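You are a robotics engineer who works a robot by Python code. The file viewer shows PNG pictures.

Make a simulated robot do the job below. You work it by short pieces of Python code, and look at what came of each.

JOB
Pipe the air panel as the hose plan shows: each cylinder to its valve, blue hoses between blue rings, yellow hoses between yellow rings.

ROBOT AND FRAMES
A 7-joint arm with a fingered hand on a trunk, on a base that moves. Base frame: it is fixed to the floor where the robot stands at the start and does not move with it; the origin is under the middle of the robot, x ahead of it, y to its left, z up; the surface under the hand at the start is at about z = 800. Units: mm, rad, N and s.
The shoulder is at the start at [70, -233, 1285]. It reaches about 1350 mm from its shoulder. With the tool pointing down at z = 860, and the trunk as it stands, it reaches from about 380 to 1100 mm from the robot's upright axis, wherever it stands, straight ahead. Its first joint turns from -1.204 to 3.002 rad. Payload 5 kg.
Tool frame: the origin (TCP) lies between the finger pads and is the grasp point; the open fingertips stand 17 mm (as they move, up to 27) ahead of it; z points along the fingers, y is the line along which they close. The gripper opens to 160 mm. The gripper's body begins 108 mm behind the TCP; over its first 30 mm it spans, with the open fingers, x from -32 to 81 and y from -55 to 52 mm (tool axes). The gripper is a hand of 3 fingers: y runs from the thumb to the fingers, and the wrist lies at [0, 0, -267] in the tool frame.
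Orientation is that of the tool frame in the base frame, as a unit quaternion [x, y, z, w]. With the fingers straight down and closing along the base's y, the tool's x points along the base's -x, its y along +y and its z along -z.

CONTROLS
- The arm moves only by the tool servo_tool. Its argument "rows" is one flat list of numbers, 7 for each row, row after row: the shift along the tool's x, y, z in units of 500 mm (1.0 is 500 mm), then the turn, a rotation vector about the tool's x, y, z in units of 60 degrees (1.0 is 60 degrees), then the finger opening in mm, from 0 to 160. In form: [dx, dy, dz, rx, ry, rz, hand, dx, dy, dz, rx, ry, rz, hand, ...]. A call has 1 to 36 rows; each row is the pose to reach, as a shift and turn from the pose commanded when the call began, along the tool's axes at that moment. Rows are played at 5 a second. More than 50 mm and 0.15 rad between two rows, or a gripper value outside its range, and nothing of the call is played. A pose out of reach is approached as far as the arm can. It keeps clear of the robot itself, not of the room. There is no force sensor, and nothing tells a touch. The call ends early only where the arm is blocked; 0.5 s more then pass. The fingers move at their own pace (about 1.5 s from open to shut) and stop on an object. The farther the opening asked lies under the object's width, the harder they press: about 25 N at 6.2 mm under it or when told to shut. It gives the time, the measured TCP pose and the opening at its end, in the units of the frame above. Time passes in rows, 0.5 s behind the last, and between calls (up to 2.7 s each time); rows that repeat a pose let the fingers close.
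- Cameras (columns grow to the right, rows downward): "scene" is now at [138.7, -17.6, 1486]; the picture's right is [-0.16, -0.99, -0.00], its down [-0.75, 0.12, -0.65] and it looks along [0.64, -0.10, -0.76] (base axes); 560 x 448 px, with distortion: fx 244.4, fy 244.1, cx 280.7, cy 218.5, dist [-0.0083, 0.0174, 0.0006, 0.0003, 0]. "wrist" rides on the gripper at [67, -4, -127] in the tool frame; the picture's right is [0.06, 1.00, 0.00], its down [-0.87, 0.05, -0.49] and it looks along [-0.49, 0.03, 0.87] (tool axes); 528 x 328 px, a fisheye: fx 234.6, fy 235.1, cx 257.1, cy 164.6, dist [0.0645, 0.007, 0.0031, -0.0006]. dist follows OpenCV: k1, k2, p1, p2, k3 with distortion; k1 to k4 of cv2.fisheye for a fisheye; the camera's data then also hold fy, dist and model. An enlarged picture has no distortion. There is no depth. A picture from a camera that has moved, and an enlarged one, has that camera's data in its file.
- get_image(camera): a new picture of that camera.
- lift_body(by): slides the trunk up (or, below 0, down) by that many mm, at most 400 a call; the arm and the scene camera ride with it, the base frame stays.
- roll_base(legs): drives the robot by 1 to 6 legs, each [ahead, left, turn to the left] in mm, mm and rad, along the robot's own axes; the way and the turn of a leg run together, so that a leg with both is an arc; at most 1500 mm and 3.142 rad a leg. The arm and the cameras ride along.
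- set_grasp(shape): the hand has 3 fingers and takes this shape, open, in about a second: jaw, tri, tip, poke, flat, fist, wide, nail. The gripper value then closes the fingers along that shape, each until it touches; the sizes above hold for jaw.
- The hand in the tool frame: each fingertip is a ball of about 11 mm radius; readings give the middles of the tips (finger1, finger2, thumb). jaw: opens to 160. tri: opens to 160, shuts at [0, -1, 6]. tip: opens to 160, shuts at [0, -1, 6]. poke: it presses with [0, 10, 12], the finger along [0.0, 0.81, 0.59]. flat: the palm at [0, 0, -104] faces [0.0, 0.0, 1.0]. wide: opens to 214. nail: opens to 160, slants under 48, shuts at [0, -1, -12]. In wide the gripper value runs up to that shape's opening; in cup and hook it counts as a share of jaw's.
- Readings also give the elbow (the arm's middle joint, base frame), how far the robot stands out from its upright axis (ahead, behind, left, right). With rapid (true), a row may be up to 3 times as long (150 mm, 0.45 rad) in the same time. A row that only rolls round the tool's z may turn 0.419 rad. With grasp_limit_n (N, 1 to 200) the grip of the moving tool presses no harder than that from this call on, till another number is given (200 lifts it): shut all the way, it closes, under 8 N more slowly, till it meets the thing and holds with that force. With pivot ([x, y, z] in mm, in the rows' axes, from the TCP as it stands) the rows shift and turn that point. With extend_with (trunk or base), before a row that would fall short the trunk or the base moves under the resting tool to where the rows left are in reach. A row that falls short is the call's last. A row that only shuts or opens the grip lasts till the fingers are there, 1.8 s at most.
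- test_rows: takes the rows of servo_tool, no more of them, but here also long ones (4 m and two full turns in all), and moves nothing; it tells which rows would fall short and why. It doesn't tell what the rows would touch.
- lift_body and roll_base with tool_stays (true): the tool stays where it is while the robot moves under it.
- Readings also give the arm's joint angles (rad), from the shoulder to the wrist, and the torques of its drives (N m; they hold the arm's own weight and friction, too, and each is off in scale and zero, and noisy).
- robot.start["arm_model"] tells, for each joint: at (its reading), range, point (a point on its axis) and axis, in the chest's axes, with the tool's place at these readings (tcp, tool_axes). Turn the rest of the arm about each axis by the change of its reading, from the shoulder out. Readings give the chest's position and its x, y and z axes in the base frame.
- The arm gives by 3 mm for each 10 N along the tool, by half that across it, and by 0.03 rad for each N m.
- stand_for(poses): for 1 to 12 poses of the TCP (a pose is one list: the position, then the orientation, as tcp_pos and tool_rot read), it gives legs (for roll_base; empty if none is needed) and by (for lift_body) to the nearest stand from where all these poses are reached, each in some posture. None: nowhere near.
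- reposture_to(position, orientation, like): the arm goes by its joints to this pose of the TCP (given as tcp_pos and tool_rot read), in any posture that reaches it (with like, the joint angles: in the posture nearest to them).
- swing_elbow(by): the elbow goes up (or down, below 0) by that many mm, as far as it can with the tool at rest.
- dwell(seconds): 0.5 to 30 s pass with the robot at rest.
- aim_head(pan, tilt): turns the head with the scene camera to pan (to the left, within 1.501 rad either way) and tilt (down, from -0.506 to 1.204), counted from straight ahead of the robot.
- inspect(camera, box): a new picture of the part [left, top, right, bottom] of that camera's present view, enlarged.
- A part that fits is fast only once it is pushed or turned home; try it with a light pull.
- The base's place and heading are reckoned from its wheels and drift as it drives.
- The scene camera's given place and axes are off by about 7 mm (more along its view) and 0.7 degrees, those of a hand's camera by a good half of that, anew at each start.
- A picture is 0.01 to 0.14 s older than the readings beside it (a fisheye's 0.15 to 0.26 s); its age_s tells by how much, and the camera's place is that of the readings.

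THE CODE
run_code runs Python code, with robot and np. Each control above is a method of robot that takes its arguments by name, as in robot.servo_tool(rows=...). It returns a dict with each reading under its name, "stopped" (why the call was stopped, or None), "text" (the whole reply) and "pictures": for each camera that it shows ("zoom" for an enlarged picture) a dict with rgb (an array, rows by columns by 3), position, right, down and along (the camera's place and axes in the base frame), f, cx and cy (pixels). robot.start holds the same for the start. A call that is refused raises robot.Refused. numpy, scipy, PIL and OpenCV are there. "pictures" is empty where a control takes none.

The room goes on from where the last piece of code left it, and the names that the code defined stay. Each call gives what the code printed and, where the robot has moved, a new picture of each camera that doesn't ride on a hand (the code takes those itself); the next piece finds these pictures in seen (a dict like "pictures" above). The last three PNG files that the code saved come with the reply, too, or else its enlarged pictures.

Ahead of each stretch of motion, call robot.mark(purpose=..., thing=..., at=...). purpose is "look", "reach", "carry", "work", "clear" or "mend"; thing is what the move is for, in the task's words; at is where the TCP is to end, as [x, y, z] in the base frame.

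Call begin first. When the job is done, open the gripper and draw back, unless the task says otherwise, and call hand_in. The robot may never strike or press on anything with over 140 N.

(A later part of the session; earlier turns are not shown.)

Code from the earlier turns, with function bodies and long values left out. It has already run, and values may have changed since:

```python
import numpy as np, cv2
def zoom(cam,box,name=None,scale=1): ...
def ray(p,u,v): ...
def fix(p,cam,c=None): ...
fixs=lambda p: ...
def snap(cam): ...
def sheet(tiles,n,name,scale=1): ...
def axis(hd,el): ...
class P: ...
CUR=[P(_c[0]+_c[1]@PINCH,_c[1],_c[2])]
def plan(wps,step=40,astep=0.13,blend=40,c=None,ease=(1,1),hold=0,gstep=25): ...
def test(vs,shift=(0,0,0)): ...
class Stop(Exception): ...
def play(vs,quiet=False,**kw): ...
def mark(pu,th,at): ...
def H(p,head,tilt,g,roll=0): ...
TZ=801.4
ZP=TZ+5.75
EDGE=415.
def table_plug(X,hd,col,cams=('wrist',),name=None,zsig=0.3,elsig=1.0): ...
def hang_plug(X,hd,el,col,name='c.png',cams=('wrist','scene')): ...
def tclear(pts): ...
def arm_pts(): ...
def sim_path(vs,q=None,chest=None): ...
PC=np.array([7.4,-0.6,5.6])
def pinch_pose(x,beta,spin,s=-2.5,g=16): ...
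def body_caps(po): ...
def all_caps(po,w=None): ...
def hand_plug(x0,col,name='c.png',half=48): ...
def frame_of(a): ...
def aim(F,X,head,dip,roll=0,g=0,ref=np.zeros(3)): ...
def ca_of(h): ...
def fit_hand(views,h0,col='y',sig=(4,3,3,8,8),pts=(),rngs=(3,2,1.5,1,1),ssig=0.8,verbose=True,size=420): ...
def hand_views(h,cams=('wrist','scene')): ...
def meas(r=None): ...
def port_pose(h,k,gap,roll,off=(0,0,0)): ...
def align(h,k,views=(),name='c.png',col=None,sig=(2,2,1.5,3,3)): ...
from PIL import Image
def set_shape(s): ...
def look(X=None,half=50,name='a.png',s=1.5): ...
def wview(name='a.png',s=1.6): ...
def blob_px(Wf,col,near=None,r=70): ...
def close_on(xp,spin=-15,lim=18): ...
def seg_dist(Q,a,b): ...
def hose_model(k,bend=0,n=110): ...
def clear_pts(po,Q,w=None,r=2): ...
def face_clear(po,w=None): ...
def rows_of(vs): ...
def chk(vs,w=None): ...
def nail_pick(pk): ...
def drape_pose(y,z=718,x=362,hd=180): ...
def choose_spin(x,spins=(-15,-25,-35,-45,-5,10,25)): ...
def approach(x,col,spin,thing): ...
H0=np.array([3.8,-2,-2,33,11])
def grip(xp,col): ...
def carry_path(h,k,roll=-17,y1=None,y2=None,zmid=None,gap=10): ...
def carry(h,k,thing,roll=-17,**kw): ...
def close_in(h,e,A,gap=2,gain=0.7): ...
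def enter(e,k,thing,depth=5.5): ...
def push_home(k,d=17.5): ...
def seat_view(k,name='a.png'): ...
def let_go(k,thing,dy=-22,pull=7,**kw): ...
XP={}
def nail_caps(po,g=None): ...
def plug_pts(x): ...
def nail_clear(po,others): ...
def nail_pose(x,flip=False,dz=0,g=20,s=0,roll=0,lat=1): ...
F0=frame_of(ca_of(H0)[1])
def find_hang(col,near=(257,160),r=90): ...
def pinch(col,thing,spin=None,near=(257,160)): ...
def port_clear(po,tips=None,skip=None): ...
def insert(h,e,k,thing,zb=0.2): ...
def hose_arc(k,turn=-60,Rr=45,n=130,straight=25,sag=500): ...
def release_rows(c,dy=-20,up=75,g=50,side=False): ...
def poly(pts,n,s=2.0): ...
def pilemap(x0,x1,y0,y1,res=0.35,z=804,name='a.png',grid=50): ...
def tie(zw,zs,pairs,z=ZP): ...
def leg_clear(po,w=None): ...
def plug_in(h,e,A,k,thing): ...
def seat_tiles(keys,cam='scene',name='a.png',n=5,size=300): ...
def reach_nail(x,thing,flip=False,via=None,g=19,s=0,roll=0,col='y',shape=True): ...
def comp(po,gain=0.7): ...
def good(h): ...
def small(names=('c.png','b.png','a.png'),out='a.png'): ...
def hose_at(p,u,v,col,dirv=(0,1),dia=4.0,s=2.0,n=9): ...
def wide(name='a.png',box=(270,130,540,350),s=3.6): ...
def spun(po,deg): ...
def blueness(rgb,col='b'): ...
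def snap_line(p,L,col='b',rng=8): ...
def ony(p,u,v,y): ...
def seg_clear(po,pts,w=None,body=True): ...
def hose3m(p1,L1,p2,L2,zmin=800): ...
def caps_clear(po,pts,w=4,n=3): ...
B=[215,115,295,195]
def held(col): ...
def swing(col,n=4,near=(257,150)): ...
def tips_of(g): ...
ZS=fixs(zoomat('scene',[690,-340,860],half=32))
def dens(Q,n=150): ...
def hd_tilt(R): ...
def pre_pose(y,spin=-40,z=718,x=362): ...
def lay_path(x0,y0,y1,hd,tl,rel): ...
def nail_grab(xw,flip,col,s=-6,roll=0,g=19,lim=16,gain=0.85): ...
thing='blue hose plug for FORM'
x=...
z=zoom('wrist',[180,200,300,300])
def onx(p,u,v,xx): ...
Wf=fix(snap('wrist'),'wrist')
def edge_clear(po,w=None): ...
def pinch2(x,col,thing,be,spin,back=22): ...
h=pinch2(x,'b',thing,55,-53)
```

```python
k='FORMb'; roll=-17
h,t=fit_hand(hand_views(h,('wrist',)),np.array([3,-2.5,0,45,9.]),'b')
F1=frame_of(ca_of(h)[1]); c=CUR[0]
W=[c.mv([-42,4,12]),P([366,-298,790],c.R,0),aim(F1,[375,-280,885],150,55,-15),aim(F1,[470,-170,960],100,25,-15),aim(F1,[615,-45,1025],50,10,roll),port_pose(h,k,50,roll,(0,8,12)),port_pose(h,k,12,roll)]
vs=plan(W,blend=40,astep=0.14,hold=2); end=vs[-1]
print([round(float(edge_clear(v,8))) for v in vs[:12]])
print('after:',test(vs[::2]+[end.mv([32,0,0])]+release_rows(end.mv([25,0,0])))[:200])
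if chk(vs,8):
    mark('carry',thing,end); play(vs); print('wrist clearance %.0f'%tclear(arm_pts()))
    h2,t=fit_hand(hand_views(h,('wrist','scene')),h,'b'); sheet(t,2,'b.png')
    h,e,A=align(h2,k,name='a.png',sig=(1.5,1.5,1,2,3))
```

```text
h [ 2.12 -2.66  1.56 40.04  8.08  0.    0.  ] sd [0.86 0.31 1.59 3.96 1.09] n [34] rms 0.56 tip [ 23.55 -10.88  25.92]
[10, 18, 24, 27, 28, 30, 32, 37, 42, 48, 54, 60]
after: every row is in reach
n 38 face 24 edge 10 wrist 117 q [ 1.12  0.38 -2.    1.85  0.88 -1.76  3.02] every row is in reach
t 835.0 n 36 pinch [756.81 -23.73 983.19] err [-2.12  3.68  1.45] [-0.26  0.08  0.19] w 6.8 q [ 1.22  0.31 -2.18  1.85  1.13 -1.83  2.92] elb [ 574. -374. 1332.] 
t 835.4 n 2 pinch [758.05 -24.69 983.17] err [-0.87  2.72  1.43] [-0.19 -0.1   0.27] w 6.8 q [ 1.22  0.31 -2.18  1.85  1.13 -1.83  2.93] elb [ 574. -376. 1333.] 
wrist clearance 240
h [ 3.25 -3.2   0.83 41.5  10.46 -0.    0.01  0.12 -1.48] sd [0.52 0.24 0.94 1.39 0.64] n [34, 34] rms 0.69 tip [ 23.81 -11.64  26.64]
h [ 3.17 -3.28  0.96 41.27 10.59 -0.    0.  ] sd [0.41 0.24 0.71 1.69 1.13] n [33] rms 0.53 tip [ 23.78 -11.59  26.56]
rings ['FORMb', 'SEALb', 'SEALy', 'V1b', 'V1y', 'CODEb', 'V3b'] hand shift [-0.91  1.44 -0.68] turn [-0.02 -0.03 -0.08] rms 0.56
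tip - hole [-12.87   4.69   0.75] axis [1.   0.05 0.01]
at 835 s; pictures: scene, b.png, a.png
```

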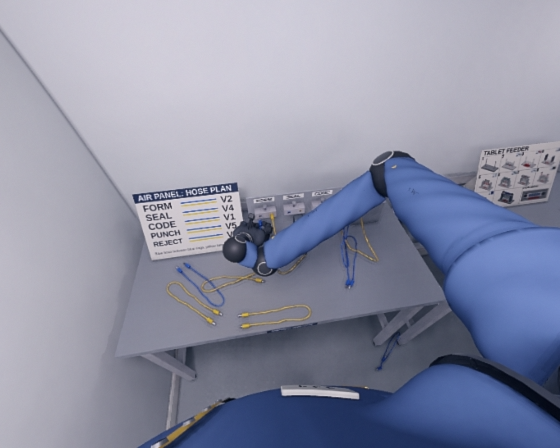

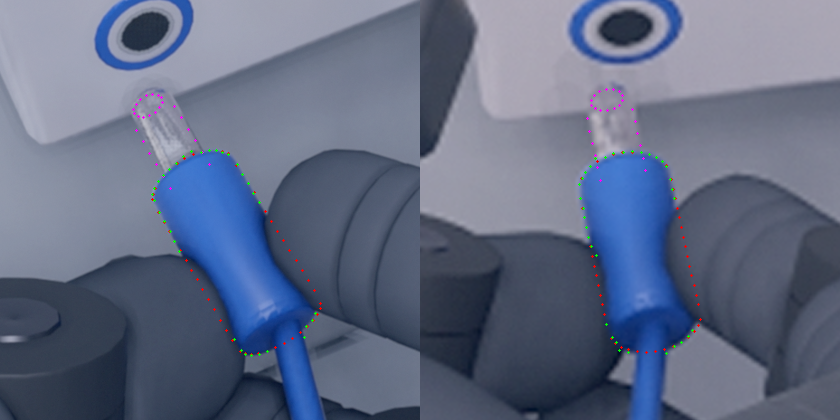

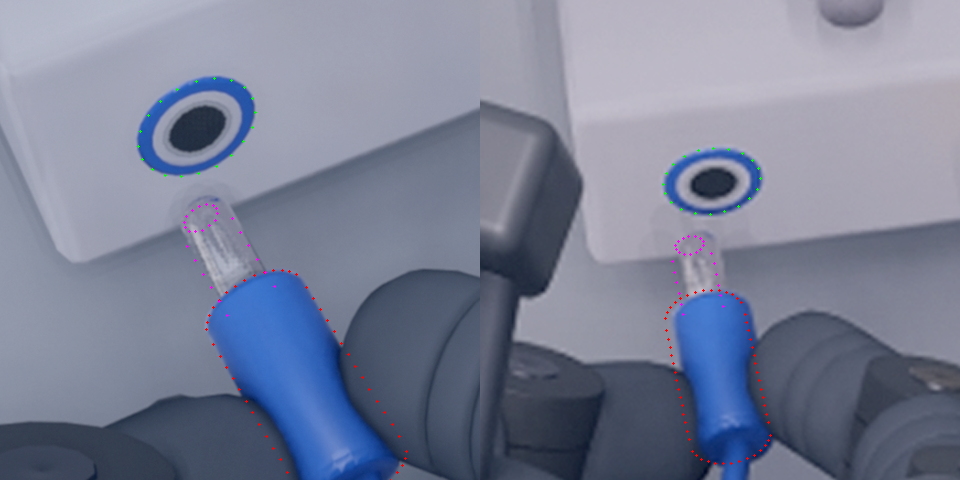

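```python
h,e,A=align(np.array([3.4,-3.2,0.4,44.5,8.3]),k,name='c.png',sig=(1.5,1.5,1,1,0.4))
mark('carry',thing,CUR[0].mv([26,-4,0])); close_in(h,e,A)
h,e,A=align(h,k,name='a.png',sig=(1,1,0.8,1,0.4))
```

```text
h [ 3.43 -2.89  0.14 44.07  8.28  0.   -0.  ] sd [0.34 0.18 0.64 1.08 0.39] n [30] rms 0.47 tip [ 24.72 -11.38  26.45]
rings ['FORMb', 'SEALb', 'SEALy', 'V1b', 'V1y', 'CODEb', 'V3b'] hand shift [-0.9   1.44 -0.68] turn [-0.02 -0.03 -0.08] rms 0.56
tip - hole [-12.58   4.2    1.54] axis [1.   0.03 0.07]
h [ 3.46 -2.85  0.14 43.85  8.27  0.    0.  ] sd [0.31 0.17 0.55 0.98 0.39] n [30] rms 0.35 tip [ 24.65 -11.38  26.55]
rings ['FORMb', 'SEALb', 'SEALy', 'V1b', 'V1y', 'CODEb', 'V3b'] hand shift [ 0.28 -1.69 -1.53] turn [ 0.11 -0.06  0.01] rms 0.45
tip - hole [-1.37 -1.06 -0.8 ] axis [1.   0.01 0.02]
at 837 s; pictures: scene, c.png, a.png
```

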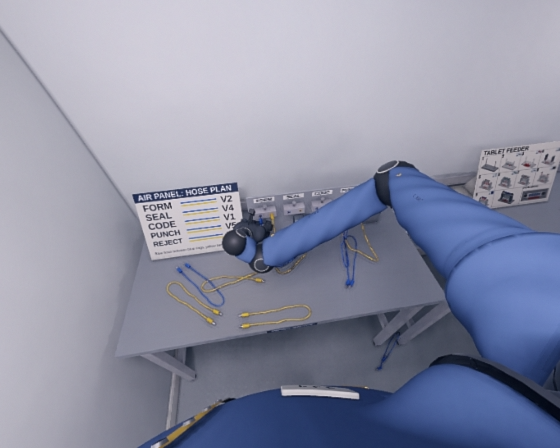

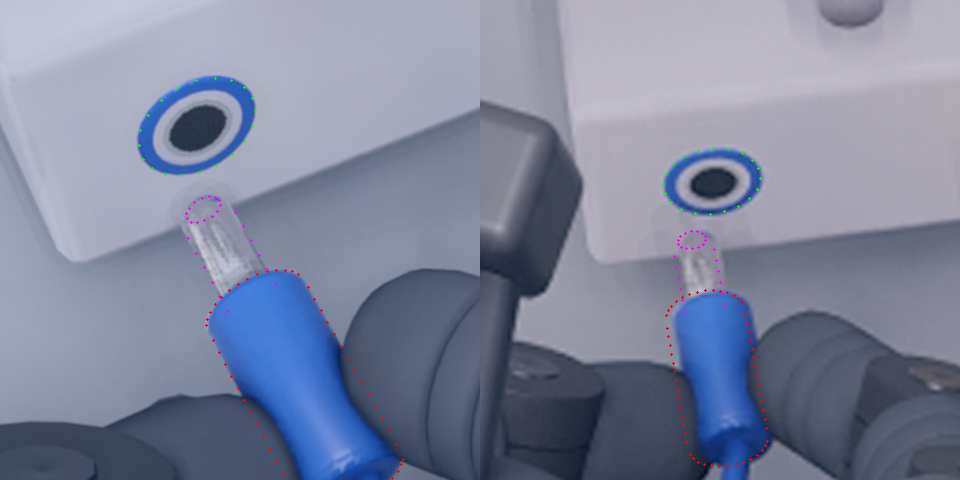

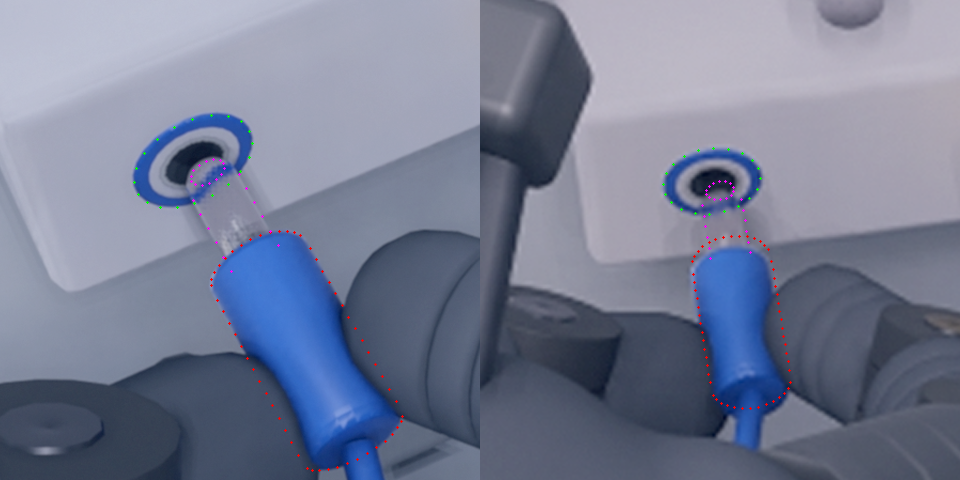

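```python
h,e,A=align(h,k,name='c.png',sig=(1,1,0.8,1,0.4))
if np.hypot(e[1],e[2])<1.7:
    ok=insert(h,e,k,thing); print(ok); small()
```

```text
h [ 3.48 -2.84  0.13 43.66  8.26  0.    0.  ] sd [0.3  0.17 0.55 0.97 0.39] n [30] rms 0.33 tip [ 24.59 -11.36  26.64]
rings ['FORMb', 'SEALb', 'SEALy', 'V1b', 'V1y', 'CODEb', 'V3b'] hand shift [ 0.28 -1.69 -1.53] turn [ 0.11 -0.06  0.01] rms 0.46
tip - hole [-1.35 -1.08 -0.9 ] axis [1.   0.01 0.02]
entered: moved [ 6.78  0.61 -0.13] of 6.8
h [ 3.27 -2.98  0.27 42.81  8.52 -0.   -0.  ] sd [0.42 0.25 0.89 2.4  1.44] n [31] rms 0.56 tip [ 24.28 -11.16  26.68]
rings ['SEALb', 'SEALy', 'V1b', 'V1y', 'CODEb', 'V3b'] hand shift [-1.17 -1.41 -1.37] turn [0.04 0.01 0.02] rms 0.68
tip - hole [ 3.75 -0.35 -1.2 ] axis [1.   0.01 0.  ]
pushed: moved [12.59  0.97  0.16] lag 5.2 w 5.1
True
at 840 s; pictures: scene, a.png
```

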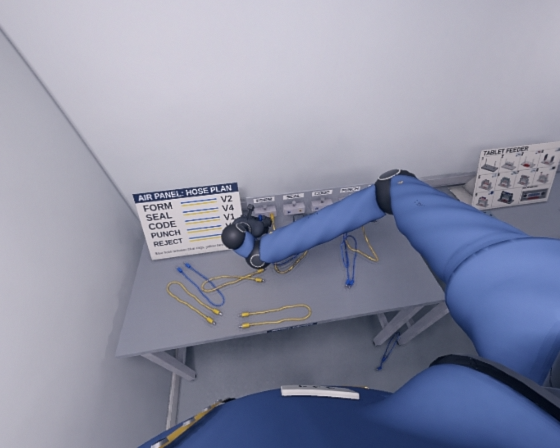

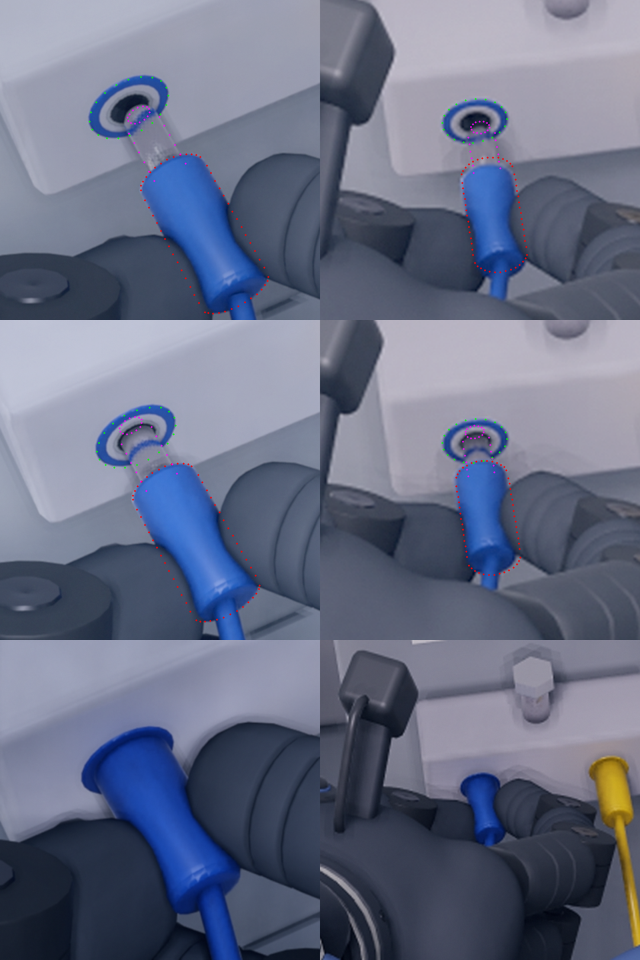

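```python
wview('c.png',1.2)
let_go(k,thing,dy=-6,g=42)
wview('b.png',1.5)
```

```text
pull: came back [-0.35 -1.04 -0.14]
t 843.3 n 7 pinch [ 738.49  -33.95 1056.78] err [-2.51  1.76 -0.87] [ 0.09 -0.01  0.35] w 41.9 q [ 1.31  0.35 -2.13  2.    1.1  -1.96  2.91] elb [ 586. -398. 1382.]
at 843 s; pictures: scene, c.png, b.png
```

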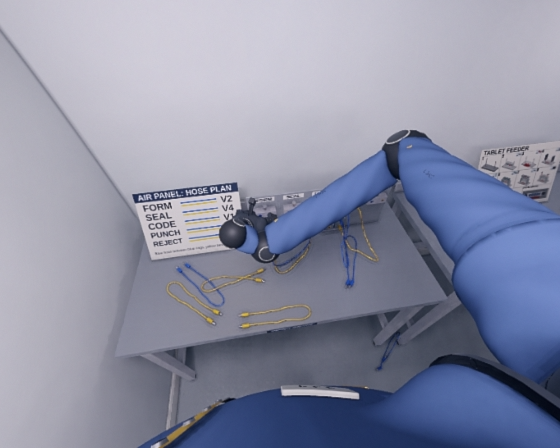

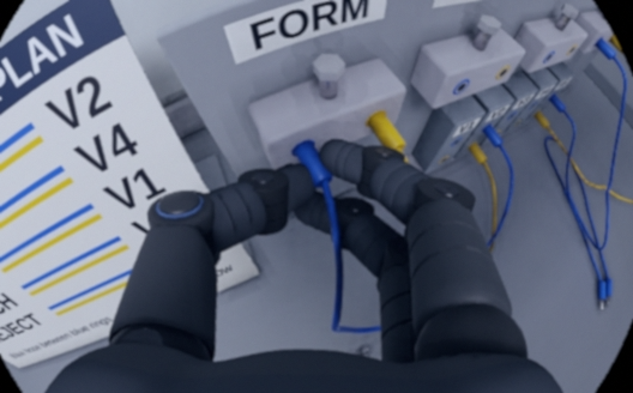

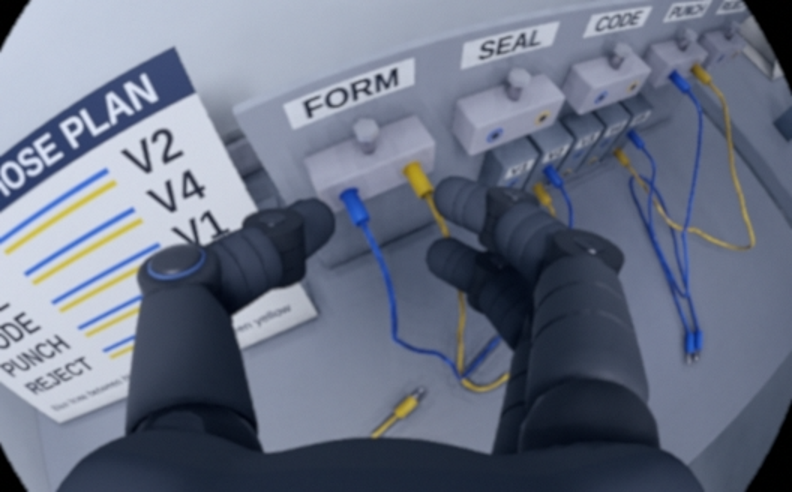

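```python
x=XP['Y1b'].copy(); x[4]=0
pk=nail_pose(x,False,g=18,roll=6,s=-5); c=CUR[0]
via=[aim(F0,[660,-10,1060],55,10,-17,g=60),aim(F0,[580,80,1020],110,35,-15,g=40),H([510,170,950],190,0,30)]
p1=plan(via+[pk.mv([0,0,67]),pk],blend=30,astep=0.14); print(len(p1),test(p1))
def lay2(x0,y0,y1,hd,tl,rel):
    Y=lambda f:y0+(y1-y0)*f; d=x0-765; h2,t2,_=hd_tilt(rel.R); M=lambda f:hd+(h2-hd)*f; T=lambda f:tl+(t2-tl)*f
    return [H([738+d,Y(.05),1310],hd,tl,0),H([655+d,Y(.22),1262],hd,tl,0),H([575+d*.8,Y(.4),1205],M(.1),T(.1),0),H([470+d*.5,Y(.65),1095],M(.3),T(.3),0),H([395+d*.2,Y(.85),985],M(.55),T(.55),0),H([355,y1,880],M(.8),T(.8),0),P([350,y1,780],rel.R,0),rel]
for hd,tl in((265,-45),(250,-55),(280,-40),(240,-35)):
    rel=pre_pose(-295,-40,z=660,x=368)
    p2=plan([pk.mv([0,0,44]),H([540,120,1000],235,-10,0),H([555,-100,1120],(235+hd)/2,tl*.6,0),H([565,-270,1290],hd,tl,0),H([620,-298,1358],hd,tl,0),H([765,-298,1355],hd,tl,0)],c=pk,blend=50)
    p3=plan(lay2(765,-298,-295,hd,tl,rel),c=p2[-1],blend=40)
    allv=p1[5::9]+[pk]+p2[2::2]+[p2[-1]]+p3[1::2]+[p3[-1]]
    print(hd,tl,len(allv),len(p1[5::9])+1+len(p2[2::2])+1,test(allv)[:170])
sheet([ZS['rgb']],1,'a.png')
```

```text
37 every row is in reach
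265 -45 31 18 every row is in reach
250 -55 31 18 every row is in reach
280 -40 31 18 every row is in reach
240 -35 31 18 would fall short: row 24, 25, 26 (row 24: joint 4 at its end (1 is at the shoulder); short by 69.0 mm and 0.175 rad; another posture of the arm reaches the last pose; wit
at 843 s; pictures: scene, a.png
```

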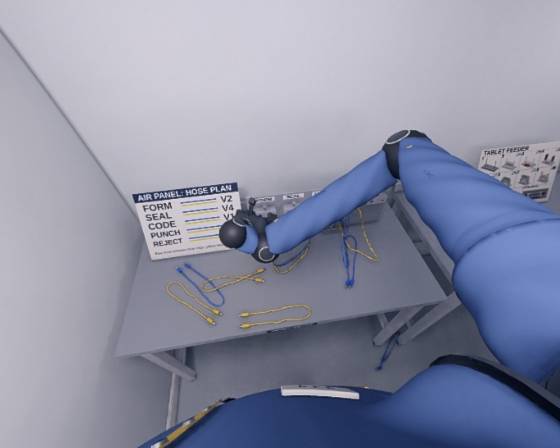

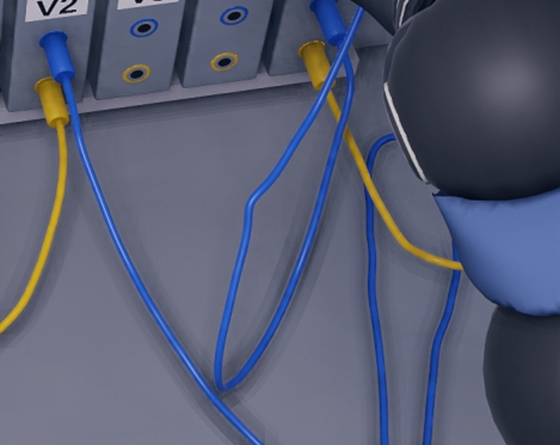

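```python
thing='yellow hose for V4'
x=XP['Y4b'].copy(); x[4]=0
pk=nail_pose(x,False,g=18,roll=-5,s=-5); print(nail_clear(pk,['Y4a']))
via=[aim(F0,[650,-15,1055],50,12,-17,g=60),aim(F0,[560,20,1010],95,38,-15,g=40),H([470,62,945],95,5,30)]
p1=plan(via+[pk.mv([0,0,67]),pk],blend=30,astep=0.14); print(len(p1),test(p1))
rel=pre_pose(-295,-40,z=660,x=368)
for hd,tl in((90,45),(100,40),(80,55)):
    p2=plan([pk.mv([0,0,44]),H([500,10,1000],90,10,0),H([545,-130,1150],(90+hd)/2,tl*.6,0),H([565,-270,1300],hd,tl,0),H([620,-298,1358],hd,tl,0),H([765,-298,1355],hd,tl,0)],c=pk,blend=50)
    p3=plan(lay2(765,-298,-295,hd,tl,rel),c=p2[-1],blend=40)
    allv=p1[5::9]+[pk]+p2[2::2]+[p2[-1]]+p3[1::2]+[p3[-1]]
    print(hd,tl,len(allv),len(p1[5::9])+1+len(p2[2::2])+1,test(allv)[:170])
sheet([ZS['rgb']],1,'a.png')
```

```text
{'Y4a': np.float64(0.5)}
23 would fall short: row 11, 12, 13, 14, 15, 16, 17, 18, 19, 20, 21, 22, 23 (row 11: joint 5, 7 at its end (1 is at the shoulder); short by 8.0 mm and 0.07 rad; another posture of the arm reaches the last pose; with extend_with the robot looks for a place from which the rows are in reach)
90 45 30 15 would fall short: row 2, 3, 4, 5, 6, 7 (row 2: joint 5, 7 at its end (1 is at the shoulder); short by 101.0 mm and 0.785 rad; another posture of the arm reaches the last 
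100 40 29 15 would fall short: row 2, 3, 4, 5, 6, 7 (row 2: joint 5, 7 at its end (1 is at the shoulder); short by 101.0 mm and 0.785 rad; another posture of the arm reaches the last 
80 55 30 15 would fall short: row 2, 3, 4, 5, 6, 7 (row 2: joint 5, 7 at its end (1 is at the shoulder); short by 101.0 mm and 0.785 rad; another posture of the arm reaches the last
at 843 s; pictures: scene, a.png
```

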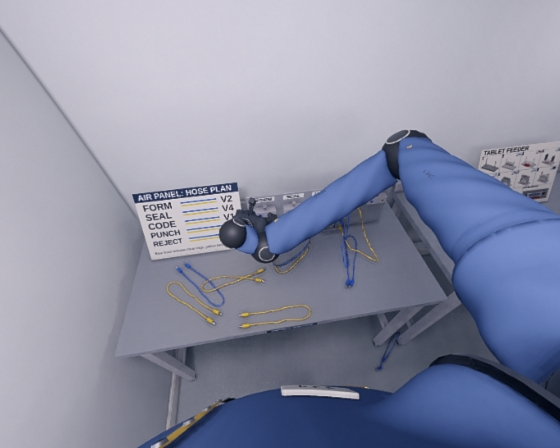

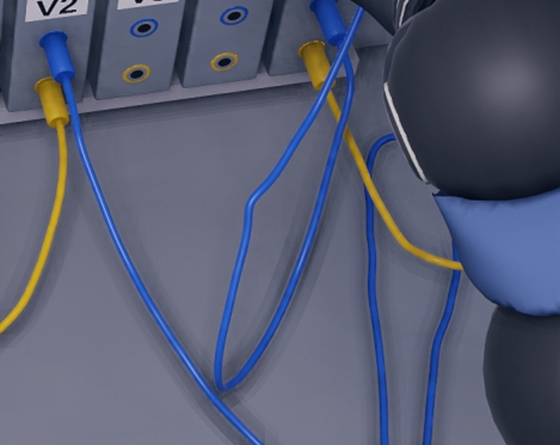

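```python
pk=nail_pose(x,True,g=18,roll=5,s=-2); print(nail_clear(pk,['Y4a']))
via=[aim(F0,[650,-15,1055],55,12,-17,g=60),aim(F0,[570,20,1020],115,38,-15,g=40),H([490,55,960],205,0,30)]
hov=nail_pose(x,True,g=18,roll=5,s=-2,dz=45)
p1=plan(via+[hov.mv([0,0,22]),pk],blend=30,astep=0.14); print(len(p1),test(p1))
hd,tl=265,-45
p2=plan([pk.mv([0,0,44]),H([500,10,1000],268,-20,0),H([545,-130,1150],266,-35,0),H([565,-270,1300],hd,tl,0),H([620,-298,1358],hd,tl,0),H([765,-298,1355],hd,tl,0)],c=pk,blend=50)
p3=plan(lay2(765,-298,-295,hd,tl,rel),c=p2[-1],blend=40)
allv=p1[5::9]+[pk]+p2[2::2]+[p2[-1]]+p3[1::2]+[p3[-1]]; t=test(allv); print(t[:170])
if t.startswith('every'):
    v0=plan(via[:1],astep=0.14,c=P(c.p,c.R,42)); v0=[P(v.p,v.R,42) for v in v0]
    mark('reach',thing,pk); play(v0,quiet=True)
    xw=reach_nail(x,thing,True,via=via[1:],g=18,s=-2,roll=5,col='y')
    look([680,-200,840],62,'c.png',1.5)
```

```text
{'Y4a': np.float64(0.7)}
41 every row is in reach
every row is in reach
n 34 face 87 edge 26 wrist 257 q [ 1.1   0.23 -1.87  1.97 -1.4  -0.66  0.22] every row is in reach
t 856.1 n 34 pinch [441.66  73.66 846.54] err [-1.04  3.66 -0.32] [-0.08 -0.05  0.12] w 19.3 q [ 1.39  0.06 -2.22  2.01 -1.06 -0.52  0.36] elb [ 617. -235. 1414.] 
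[[14.5, 20.3, -11.6], [-15.4, 19.7, -12.5], [0.2, -20.9, -12.3]]
plug [444.61  71.52 807.39  88.91  -0.83] [50] 1.04
at 856 s; pictures: scene, b.png, a.png, c.png
```

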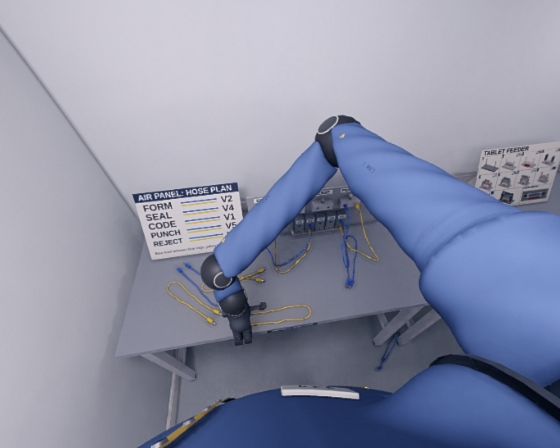

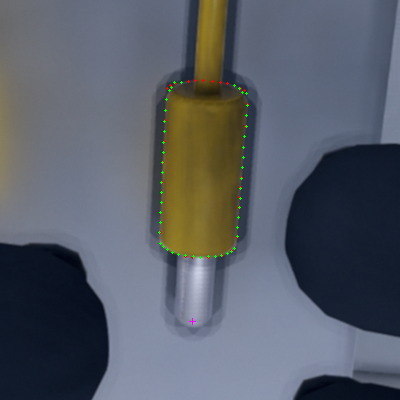

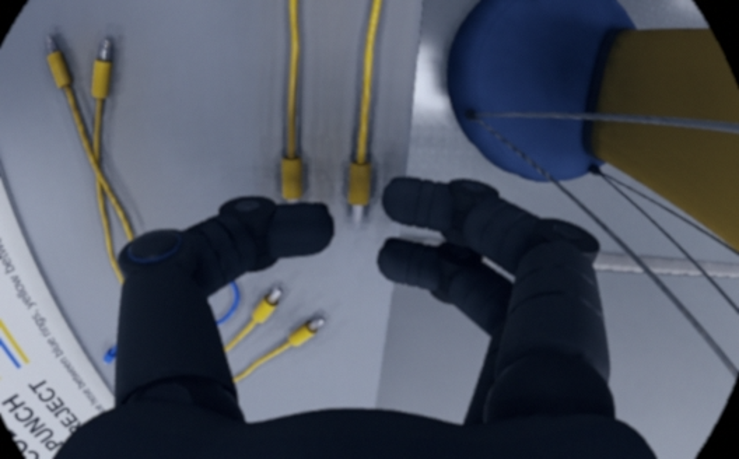

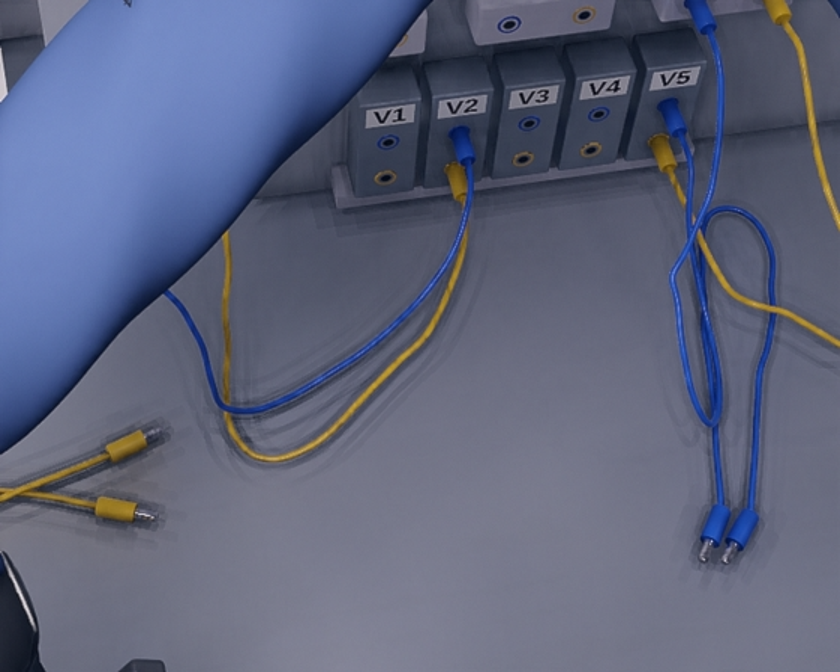

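```python
nail_grab(xw,True,'y',s=-2,roll=5,g=18,lim=18)
```

```text
off [-0.91 -0.39 -0.76] w 19.3
w 2.9 [[14.9, 11.2, -11.1], [-14.8, 11.6, -12.6], [0.5, -15.3, -14.7]]
at 861 s; pictures: scene, b.png
```

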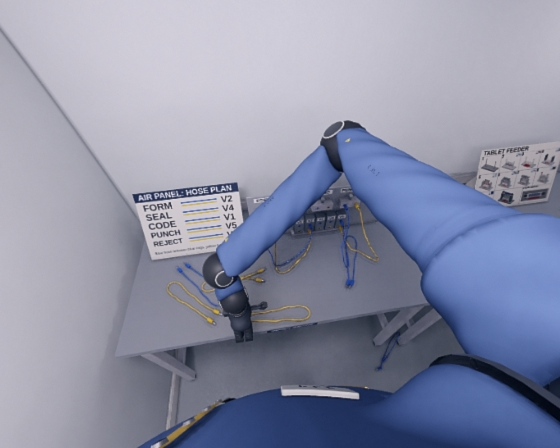

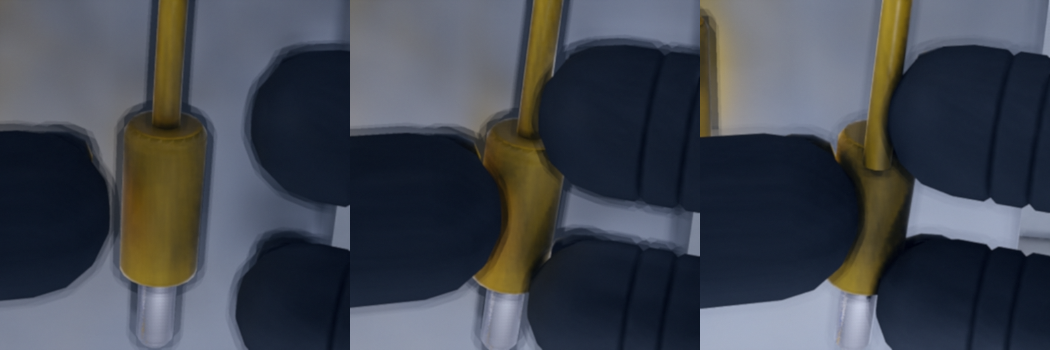

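```python
p2=plan([H([505,20,1000],268,-20,0),H([545,-130,1150],266,-35,0),H([562,-270,1300],hd,tl,0),H([600,-300,1362],hd,tl,0),H([690,-300,1365],hd,tl,0),H([762,-300,1355],hd,tl,0)],blend=50,step=32)
if chk(p2):
    mark('carry',thing,rel); play(p2)
t2=zoom('wrist',B)['rgb']; sheet([t2],1,'b.png'); look([680,-280,850],70,'a.png',1.5)
```

```text
n 28 face -19 edge 37 wrist 271 q [ 1.93  1.14 -1.9   1.78 -0.9   0.69 -0.59] every row is in reach
t 867.5 n 28 pinch [ 761.66 -295.58 1356.94] err [-0.34  4.42  1.94] [-0.26 -0.18  0.23] w 0.0 q [ 1.92  1.14 -1.86  1.81 -0.92  0.66 -0.56] elb [ 326. -726. 1620.]
at 868 s; pictures: scene, b.png, a.png
```

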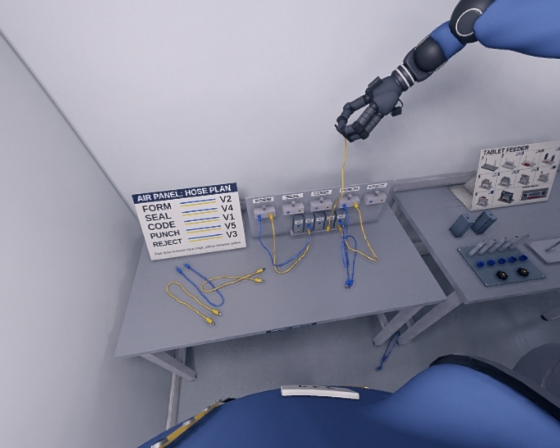

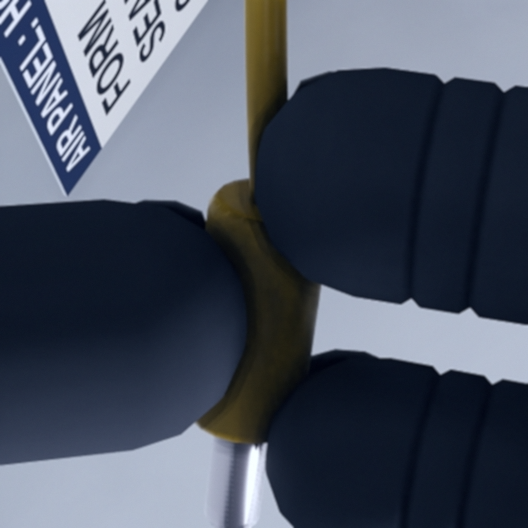

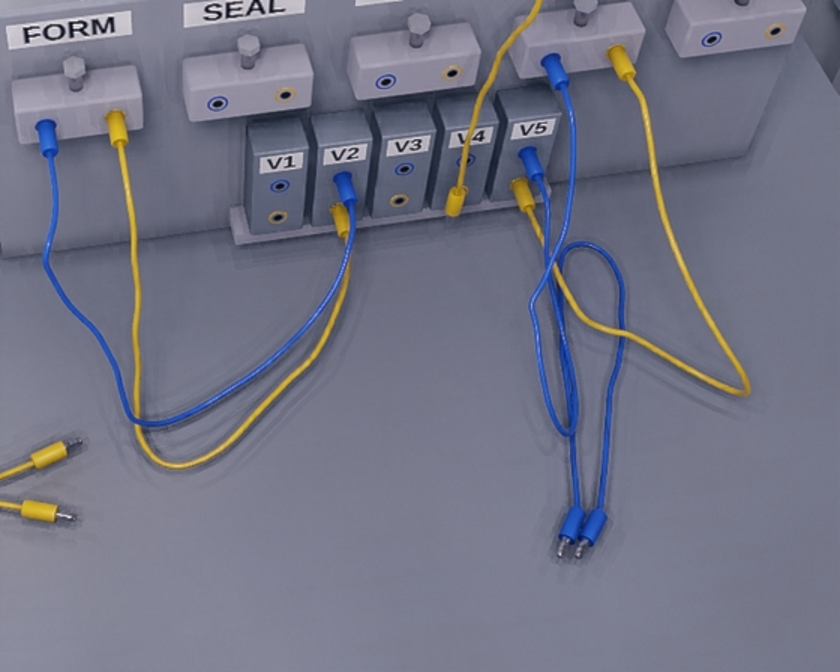

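```python
S=fixs(snap('scene')); u,v=blob_px(snap('scene'),'y',(329,228),6); o,d=ray(S,u,v); X=o+d*(845-o[2])/d[2]; print(u,v,X)
look([760,-320,860],35,'a.png',1.3)
try: xl,_=hang_plug(X,175,-85,'y',cams=('scene',),name='b.png')
except Exception as ex: print(ex)
```

```text
328 229 [ 797.12 -340.88  845.  ]
tri [ 796.21 -341.51  844.55] 0 plug [ 771.02 -329.72  875.22  184.44  -93.8 ] [47] 0.52 sd [ 5.31  2.55  7.19 11.28  1.26]
at 869 s; pictures: a.png, b.png
```

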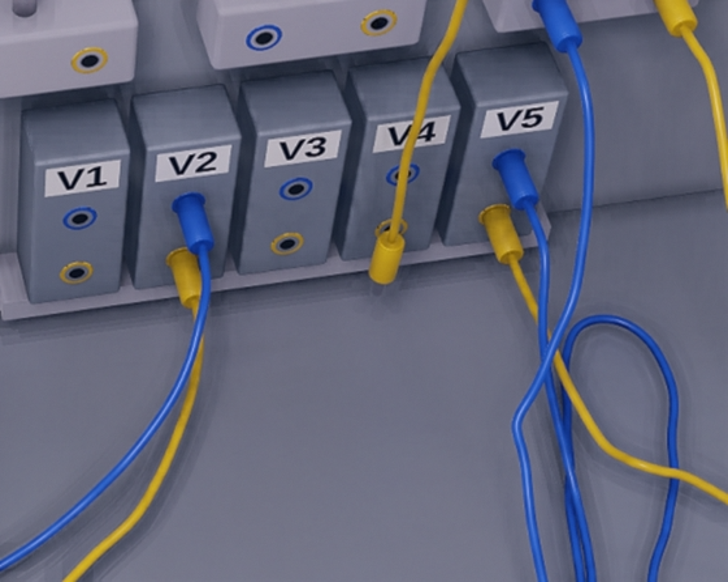

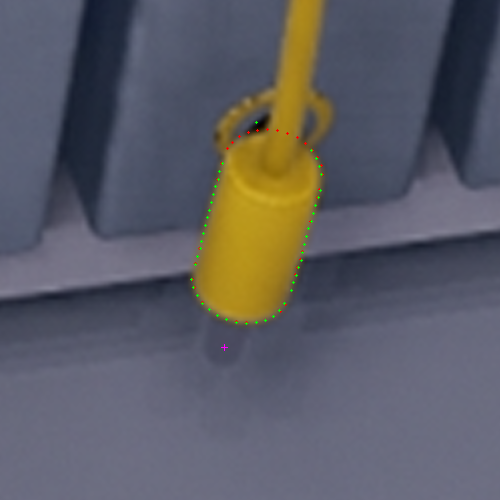

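```python
rel=pre_pose(-295,-40,z=668,x=362)
def lay3(x0,y0,y1,z0,hd,tl,rel):
    Y=lambda f:y0+(y1-y0)*f; d=x0-760; h2,t2,_=hd_tilt(rel.R); M=lambda f:hd+(h2-hd)*f; T=lambda f:tl+(t2-tl)*f; e=z0-1305
    return [H([757+d,y0,z0],hd,tl,0),H([722+d,Y(.05),1278+e],hd,tl,0),H([640+d,Y(.2),1228+e],hd,tl,0),H([560+d*.8,Y(.4),1168+e],M(.1),T(.1),0),H([465+d*.5,Y(.65),1068+e*.7],M(.3),T(.3),0),H([395+d*.2,Y(.85),962],M(.55),T(.55),0),H([358,y1,870],M(.8),T(.8),0),P([350,y1,770],rel.R,0),rel]
p3=plan(lay3(760,-270,-295,1305,hd,tl,rel),blend=30,step=32)
if chk(p3): play(p3)
wview('b.png',1.4); look([600,-290,800],70,'a.png',1.5)
```

```text
n 29 face -18 edge 40 wrist 135 q [ 0.78  1.03 -2.31  1.88  0.48 -0.42 -0.07] every row is in reach
t 876.1 n 29 pinch [ 361.05 -293.95  667.56] err [-0.95  1.05 -0.44] [-0.18 -0.04  0.45] w 0.0 q [ 0.65  1.07 -2.13  1.89  0.41 -0.41 -0.13] elb [ 235. -709. 1291.]
at 876 s; pictures: scene, b.png, a.png
```

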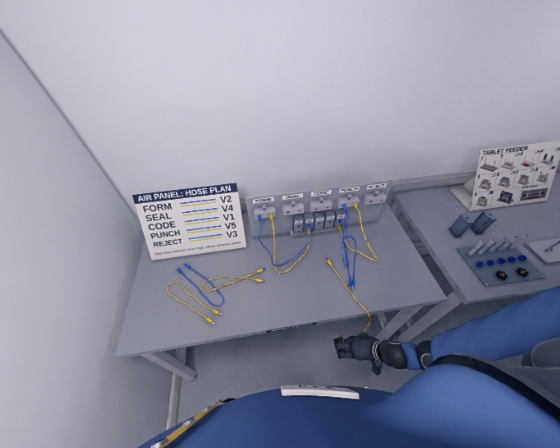

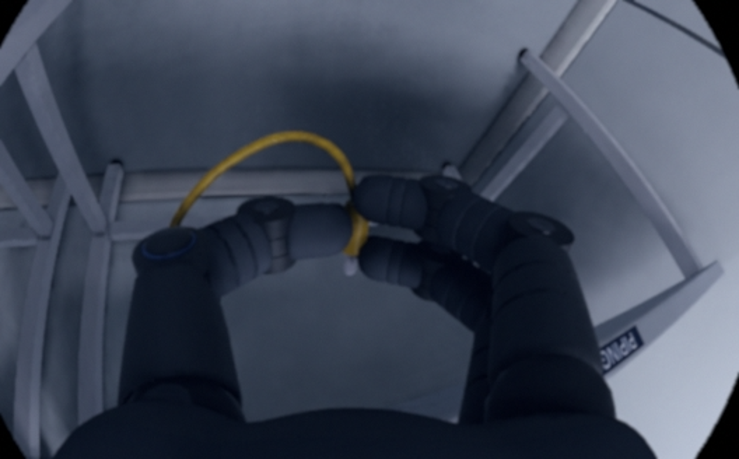

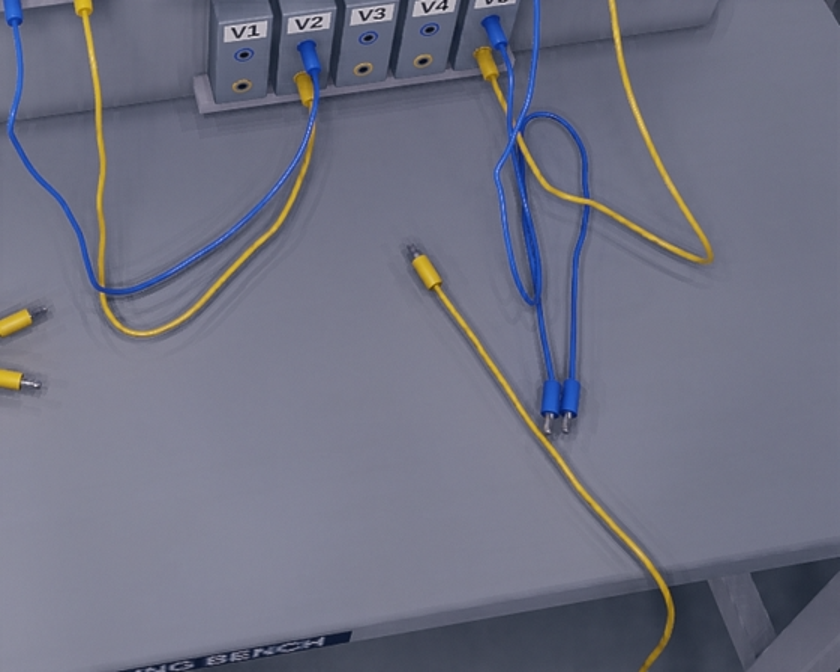

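```python
def draw_in(yl,hd=268,tl=-60,hd_end=182,tl_end=-12,xe=764):
    end=H([xe,yl,TZ+4],hd_end,tl_end,0); M=lambda f:hd+(hd_end-hd)*f; T=lambda f:tl+(tl_end-tl)*f
    return [H([345,yl,1338],hd,tl,0),H([342,yl,1215],hd,tl,0),H([430,yl,1080],M(.3),T(.3),0),H([590,yl,940],M(.75),T(.7),0),H([715,yl,850],hd_end,tl_end,0),end.mv([-8,0,10]),end]
for hd,tl in((268,-60),(265,-70),(275,-65)):
    Wa=[P([355,-298,800],rel.R,0),H([380,-292,1000],215,-35,0),H([410,-290,1200],255,tl*.85,0),H([400,-295,1325],hd,tl,0)]+draw_in(-298,hd,tl)
    va=plan(Wa,blend=35,step=36); print(hd,tl,len(va),test(va)[:200])
sp=sim_path(va)
for q,pts in sp[::5]: print(np.round(q,2),np.round(pts[3]),np.round(pts[5]))
end=Wa[-1]; caps=nail_caps(end,25)+body_caps(end)
print(np.round([[max(a[0],b[0])+r,min(a[1],b[1])-r,max(a[1],b[1])+r,min(a[2],b[2])-r,max(a[2],b[2])+r] for a,b,r in caps]))
sheet([zoom('wrist',B)['rgb']],1,'a.png')
```

```text
268 -60 42 would fall short: row 9, 10, 11, 12, 13, 14, 15, 16, 17, 18, 19 (row 9: joint 4 at its end (1 is at the shoulder); short by 4.0 mm and 0.0 rad; another posture of the arm reaches the last pose; with e
265 -70 42 would fall short: row 9, 10, 11, 12 (row 9: joint 4 at its end (1 is at the shoulder); short by 7.0 mm and 0.017 rad; another posture of the arm reaches the last pose; with extend_with the robot looks
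275 -65 42 would fall short: row 9, 10, 11, 12, 13 (row 9: joint 4 at its end (1 is at the shoulder); short by 7.0 mm and 0.017 rad; another posture of the arm reaches the last pose; with extend_with the robot l
[ 0.67  1.09 -2.13  1.91  0.39 -0.41 -0.12] [ 230. -719. 1302.] [ 251. -394.  904.]
[ 0.82  1.33 -2.12  2.27  0.26 -0.54 -0.29] [ 173. -775. 1414.] [ 247. -391. 1075.]
[ 1.04  1.6  -2.    2.54 -0.09 -0.52 -0.53] [  75. -799. 1517.] [ 263. -402. 1240.]
[ 1.25  1.78 -1.7   2.47 -0.49  0.32 -0.65] [ -11. -794. 1562.] [ 349. -500. 1351.]
[ 1.35  1.85 -1.51  2.45 -0.69  0.85 -0.74] [ -46. -788. 1568.] [ 369. -539. 1434.]
[ 1.2   1.74 -1.77  2.38 -0.49  0.45 -0.84] [  11. -797. 1555.] [ 354. -522. 1296.]
[ 1.14  1.49 -1.87  2.34 -0.31 -0.26 -0.43] [ 136. -794. 1497.] [ 389. -435. 1226.]
[ 1.2   1.08 -1.85  2.08 -0.69 -0.62  0.39] [ 340. -715. 1424.] [ 529. -334. 1158.]
[ 1.19  0.78 -1.81  1.59 -0.89 -0.42  0.68] [ 459. -604. 1374.] [ 701. -300. 1075.]
[[ 757. -287. -240.  803.  835.]
 [ 758. -262. -239.  811.  836.]
 [ 755. -262. -223.  812.  864.]
 [ 786. -286. -239.  810.  841.]
 [ 787. -261. -238.  818.  842.]
 [ 784. -261. -222.  818.  871.]
 [ 773. -359. -312.  806.  838.]
 [ 776. -359. -336.  815.  839.]
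 [ 773. -376. -336.  815.  868.]
 [ 771. -355. -245.  903.  971.]
 [ 765. -332. -267.  920. 1062.]
 [ 787. -309. -287.  930.  981.]
 [ 716. -318. -289.  904.  944.]]
at 876 s; pictures: scene, a.png
```

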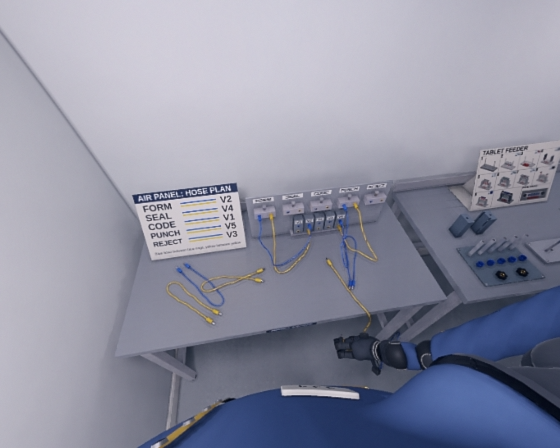

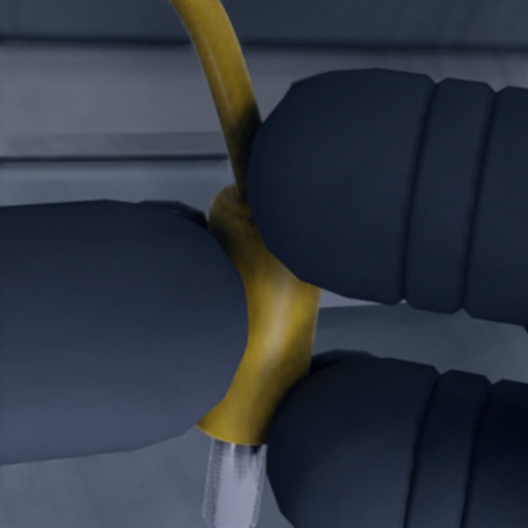

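```python
xfar=table_plug([665,-295,ZP],20,'y',cams=('scene',))
rel=pre_pose(-400,-30,z=598,x=384)
vs=plan([rel],step=18)
print(test(vs),edge_clear(rel,0)); mark('carry',thing,rel); play(vs)
xfar2=table_plug(xfar[:3],20,'y',cams=('scene',))
wview('b.png',1.4); look([480,-370,740],70,'a.png',1.5)
```

```text
plug [ 646.09 -307.02  807.45   12.72   -1.65] [52] 0.59
every row is in reach 60.2408777655498
t 878.4 n 10 pinch [ 384.89 -397.57  598.47] err [0.89 2.43 0.47] [-0.19  0.16  0.45] w 0.0 q [ 0.58  1.06 -2.09  1.67  0.46 -0.3   0.06] elb [ 220. -705. 1278.] 
plug [ 629.48 -304.64  807.45   20.      0.  ] [0] 0.0
at 878 s; pictures: scene, b.png, a.png
```

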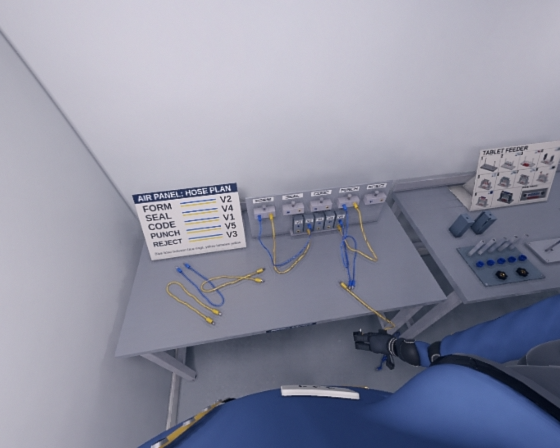

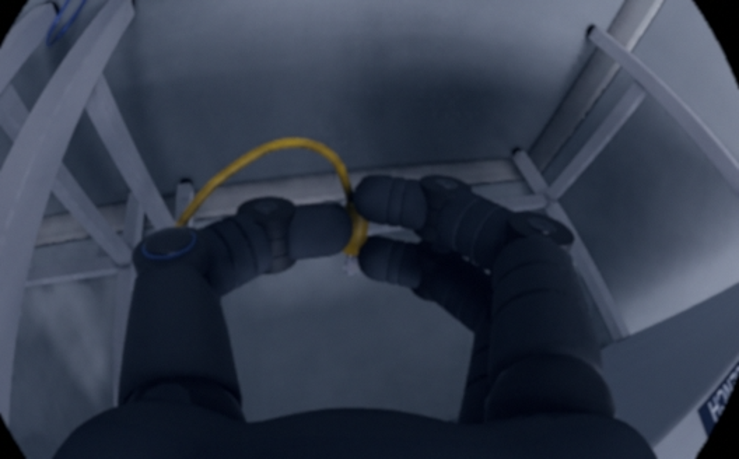

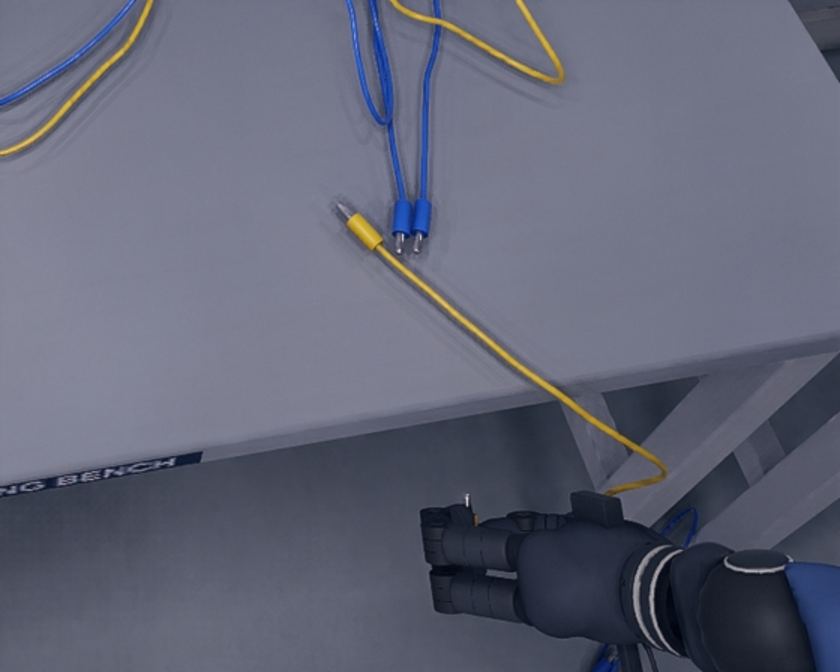

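```python
def draw_right(yl=-558,ye=-574,xe=802,hd=200,tl=-42,hd_end=181,tl_end=-20):
    end=H([xe,ye,TZ+6],hd_end,tl_end,0); Y=lambda f:yl+(ye-yl)*f
    return [H([345,yl,1338],hd,tl,0),H([342,yl,1215],hd,tl,0),H([430,Y(.1),1080],hd,tl*.9,0),H([600,Y(.5),940],(hd+hd_end)/2,-30,0),H([745,Y(.9),852],hd_end,tl_end,0),end.mv([-10,0,10]),end]
Wa=[P([358,-420,760],rel.R,0),H([358,-480,1000],190,-33,0),H([352,-540,1240],200,-40,0)]+draw_right()
va=plan(Wa,blend=30,step=36); end=Wa[-1]; caps=nail_caps(end,25)+body_caps(end)
print(np.round([[max(a[0],b[0])+r,min(a[1],b[1])-r,max(a[1],b[1])+r,min(a[2],b[2])-r,max(a[2],b[2])+r] for a,b,r in caps]))
if chk(va,0):
    mark('carry',thing,end); i=int(np.argmax([v.p[2] for v in va]))+1
    play(va[:i]+[va[i-1]]); look([420,-560,830],60,'c.png',1.1)
    if held('y'): play(va[i:])
look([590,-560,790],75,'a.png',1.5); wview('b.png',1.4)
```

```text
[[ 794. -562. -515.  803.  834.]
 [ 794. -538. -515.  810.  835.]
 [ 791. -538. -498.  811.  862.]
 [ 822. -562. -515.  813.  844.]
 [ 822. -538. -514.  820.  846.]
 [ 819. -537. -498.  822.  873.]
 [ 809. -635. -588.  808.  839.]
 [ 810. -635. -612.  815.  840.]
 [ 807. -652. -612.  816.  868.]
 [ 790. -631. -521.  900.  968.]
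 [ 783. -607. -543.  916. 1056.]
 [ 806. -585. -563.  932.  982.]
 [ 737. -593. -564.  891.  936.]]
n 43 face -23 edge -12 wrist 111 q [ 0.99  1.04 -1.56  1.36 -0.68 -0.26  0.18] would fall short: row 13, 14, 15, 16, 17, 18, 19 (row 13: joint 4 at its end (1 is at the shoulder); short by 13.0 mm and 0.0 rad; another posture of the arm reaches the last pose; with extend_with the robot looks for a
at 878 s; pictures: scene, a.png, b.png
```

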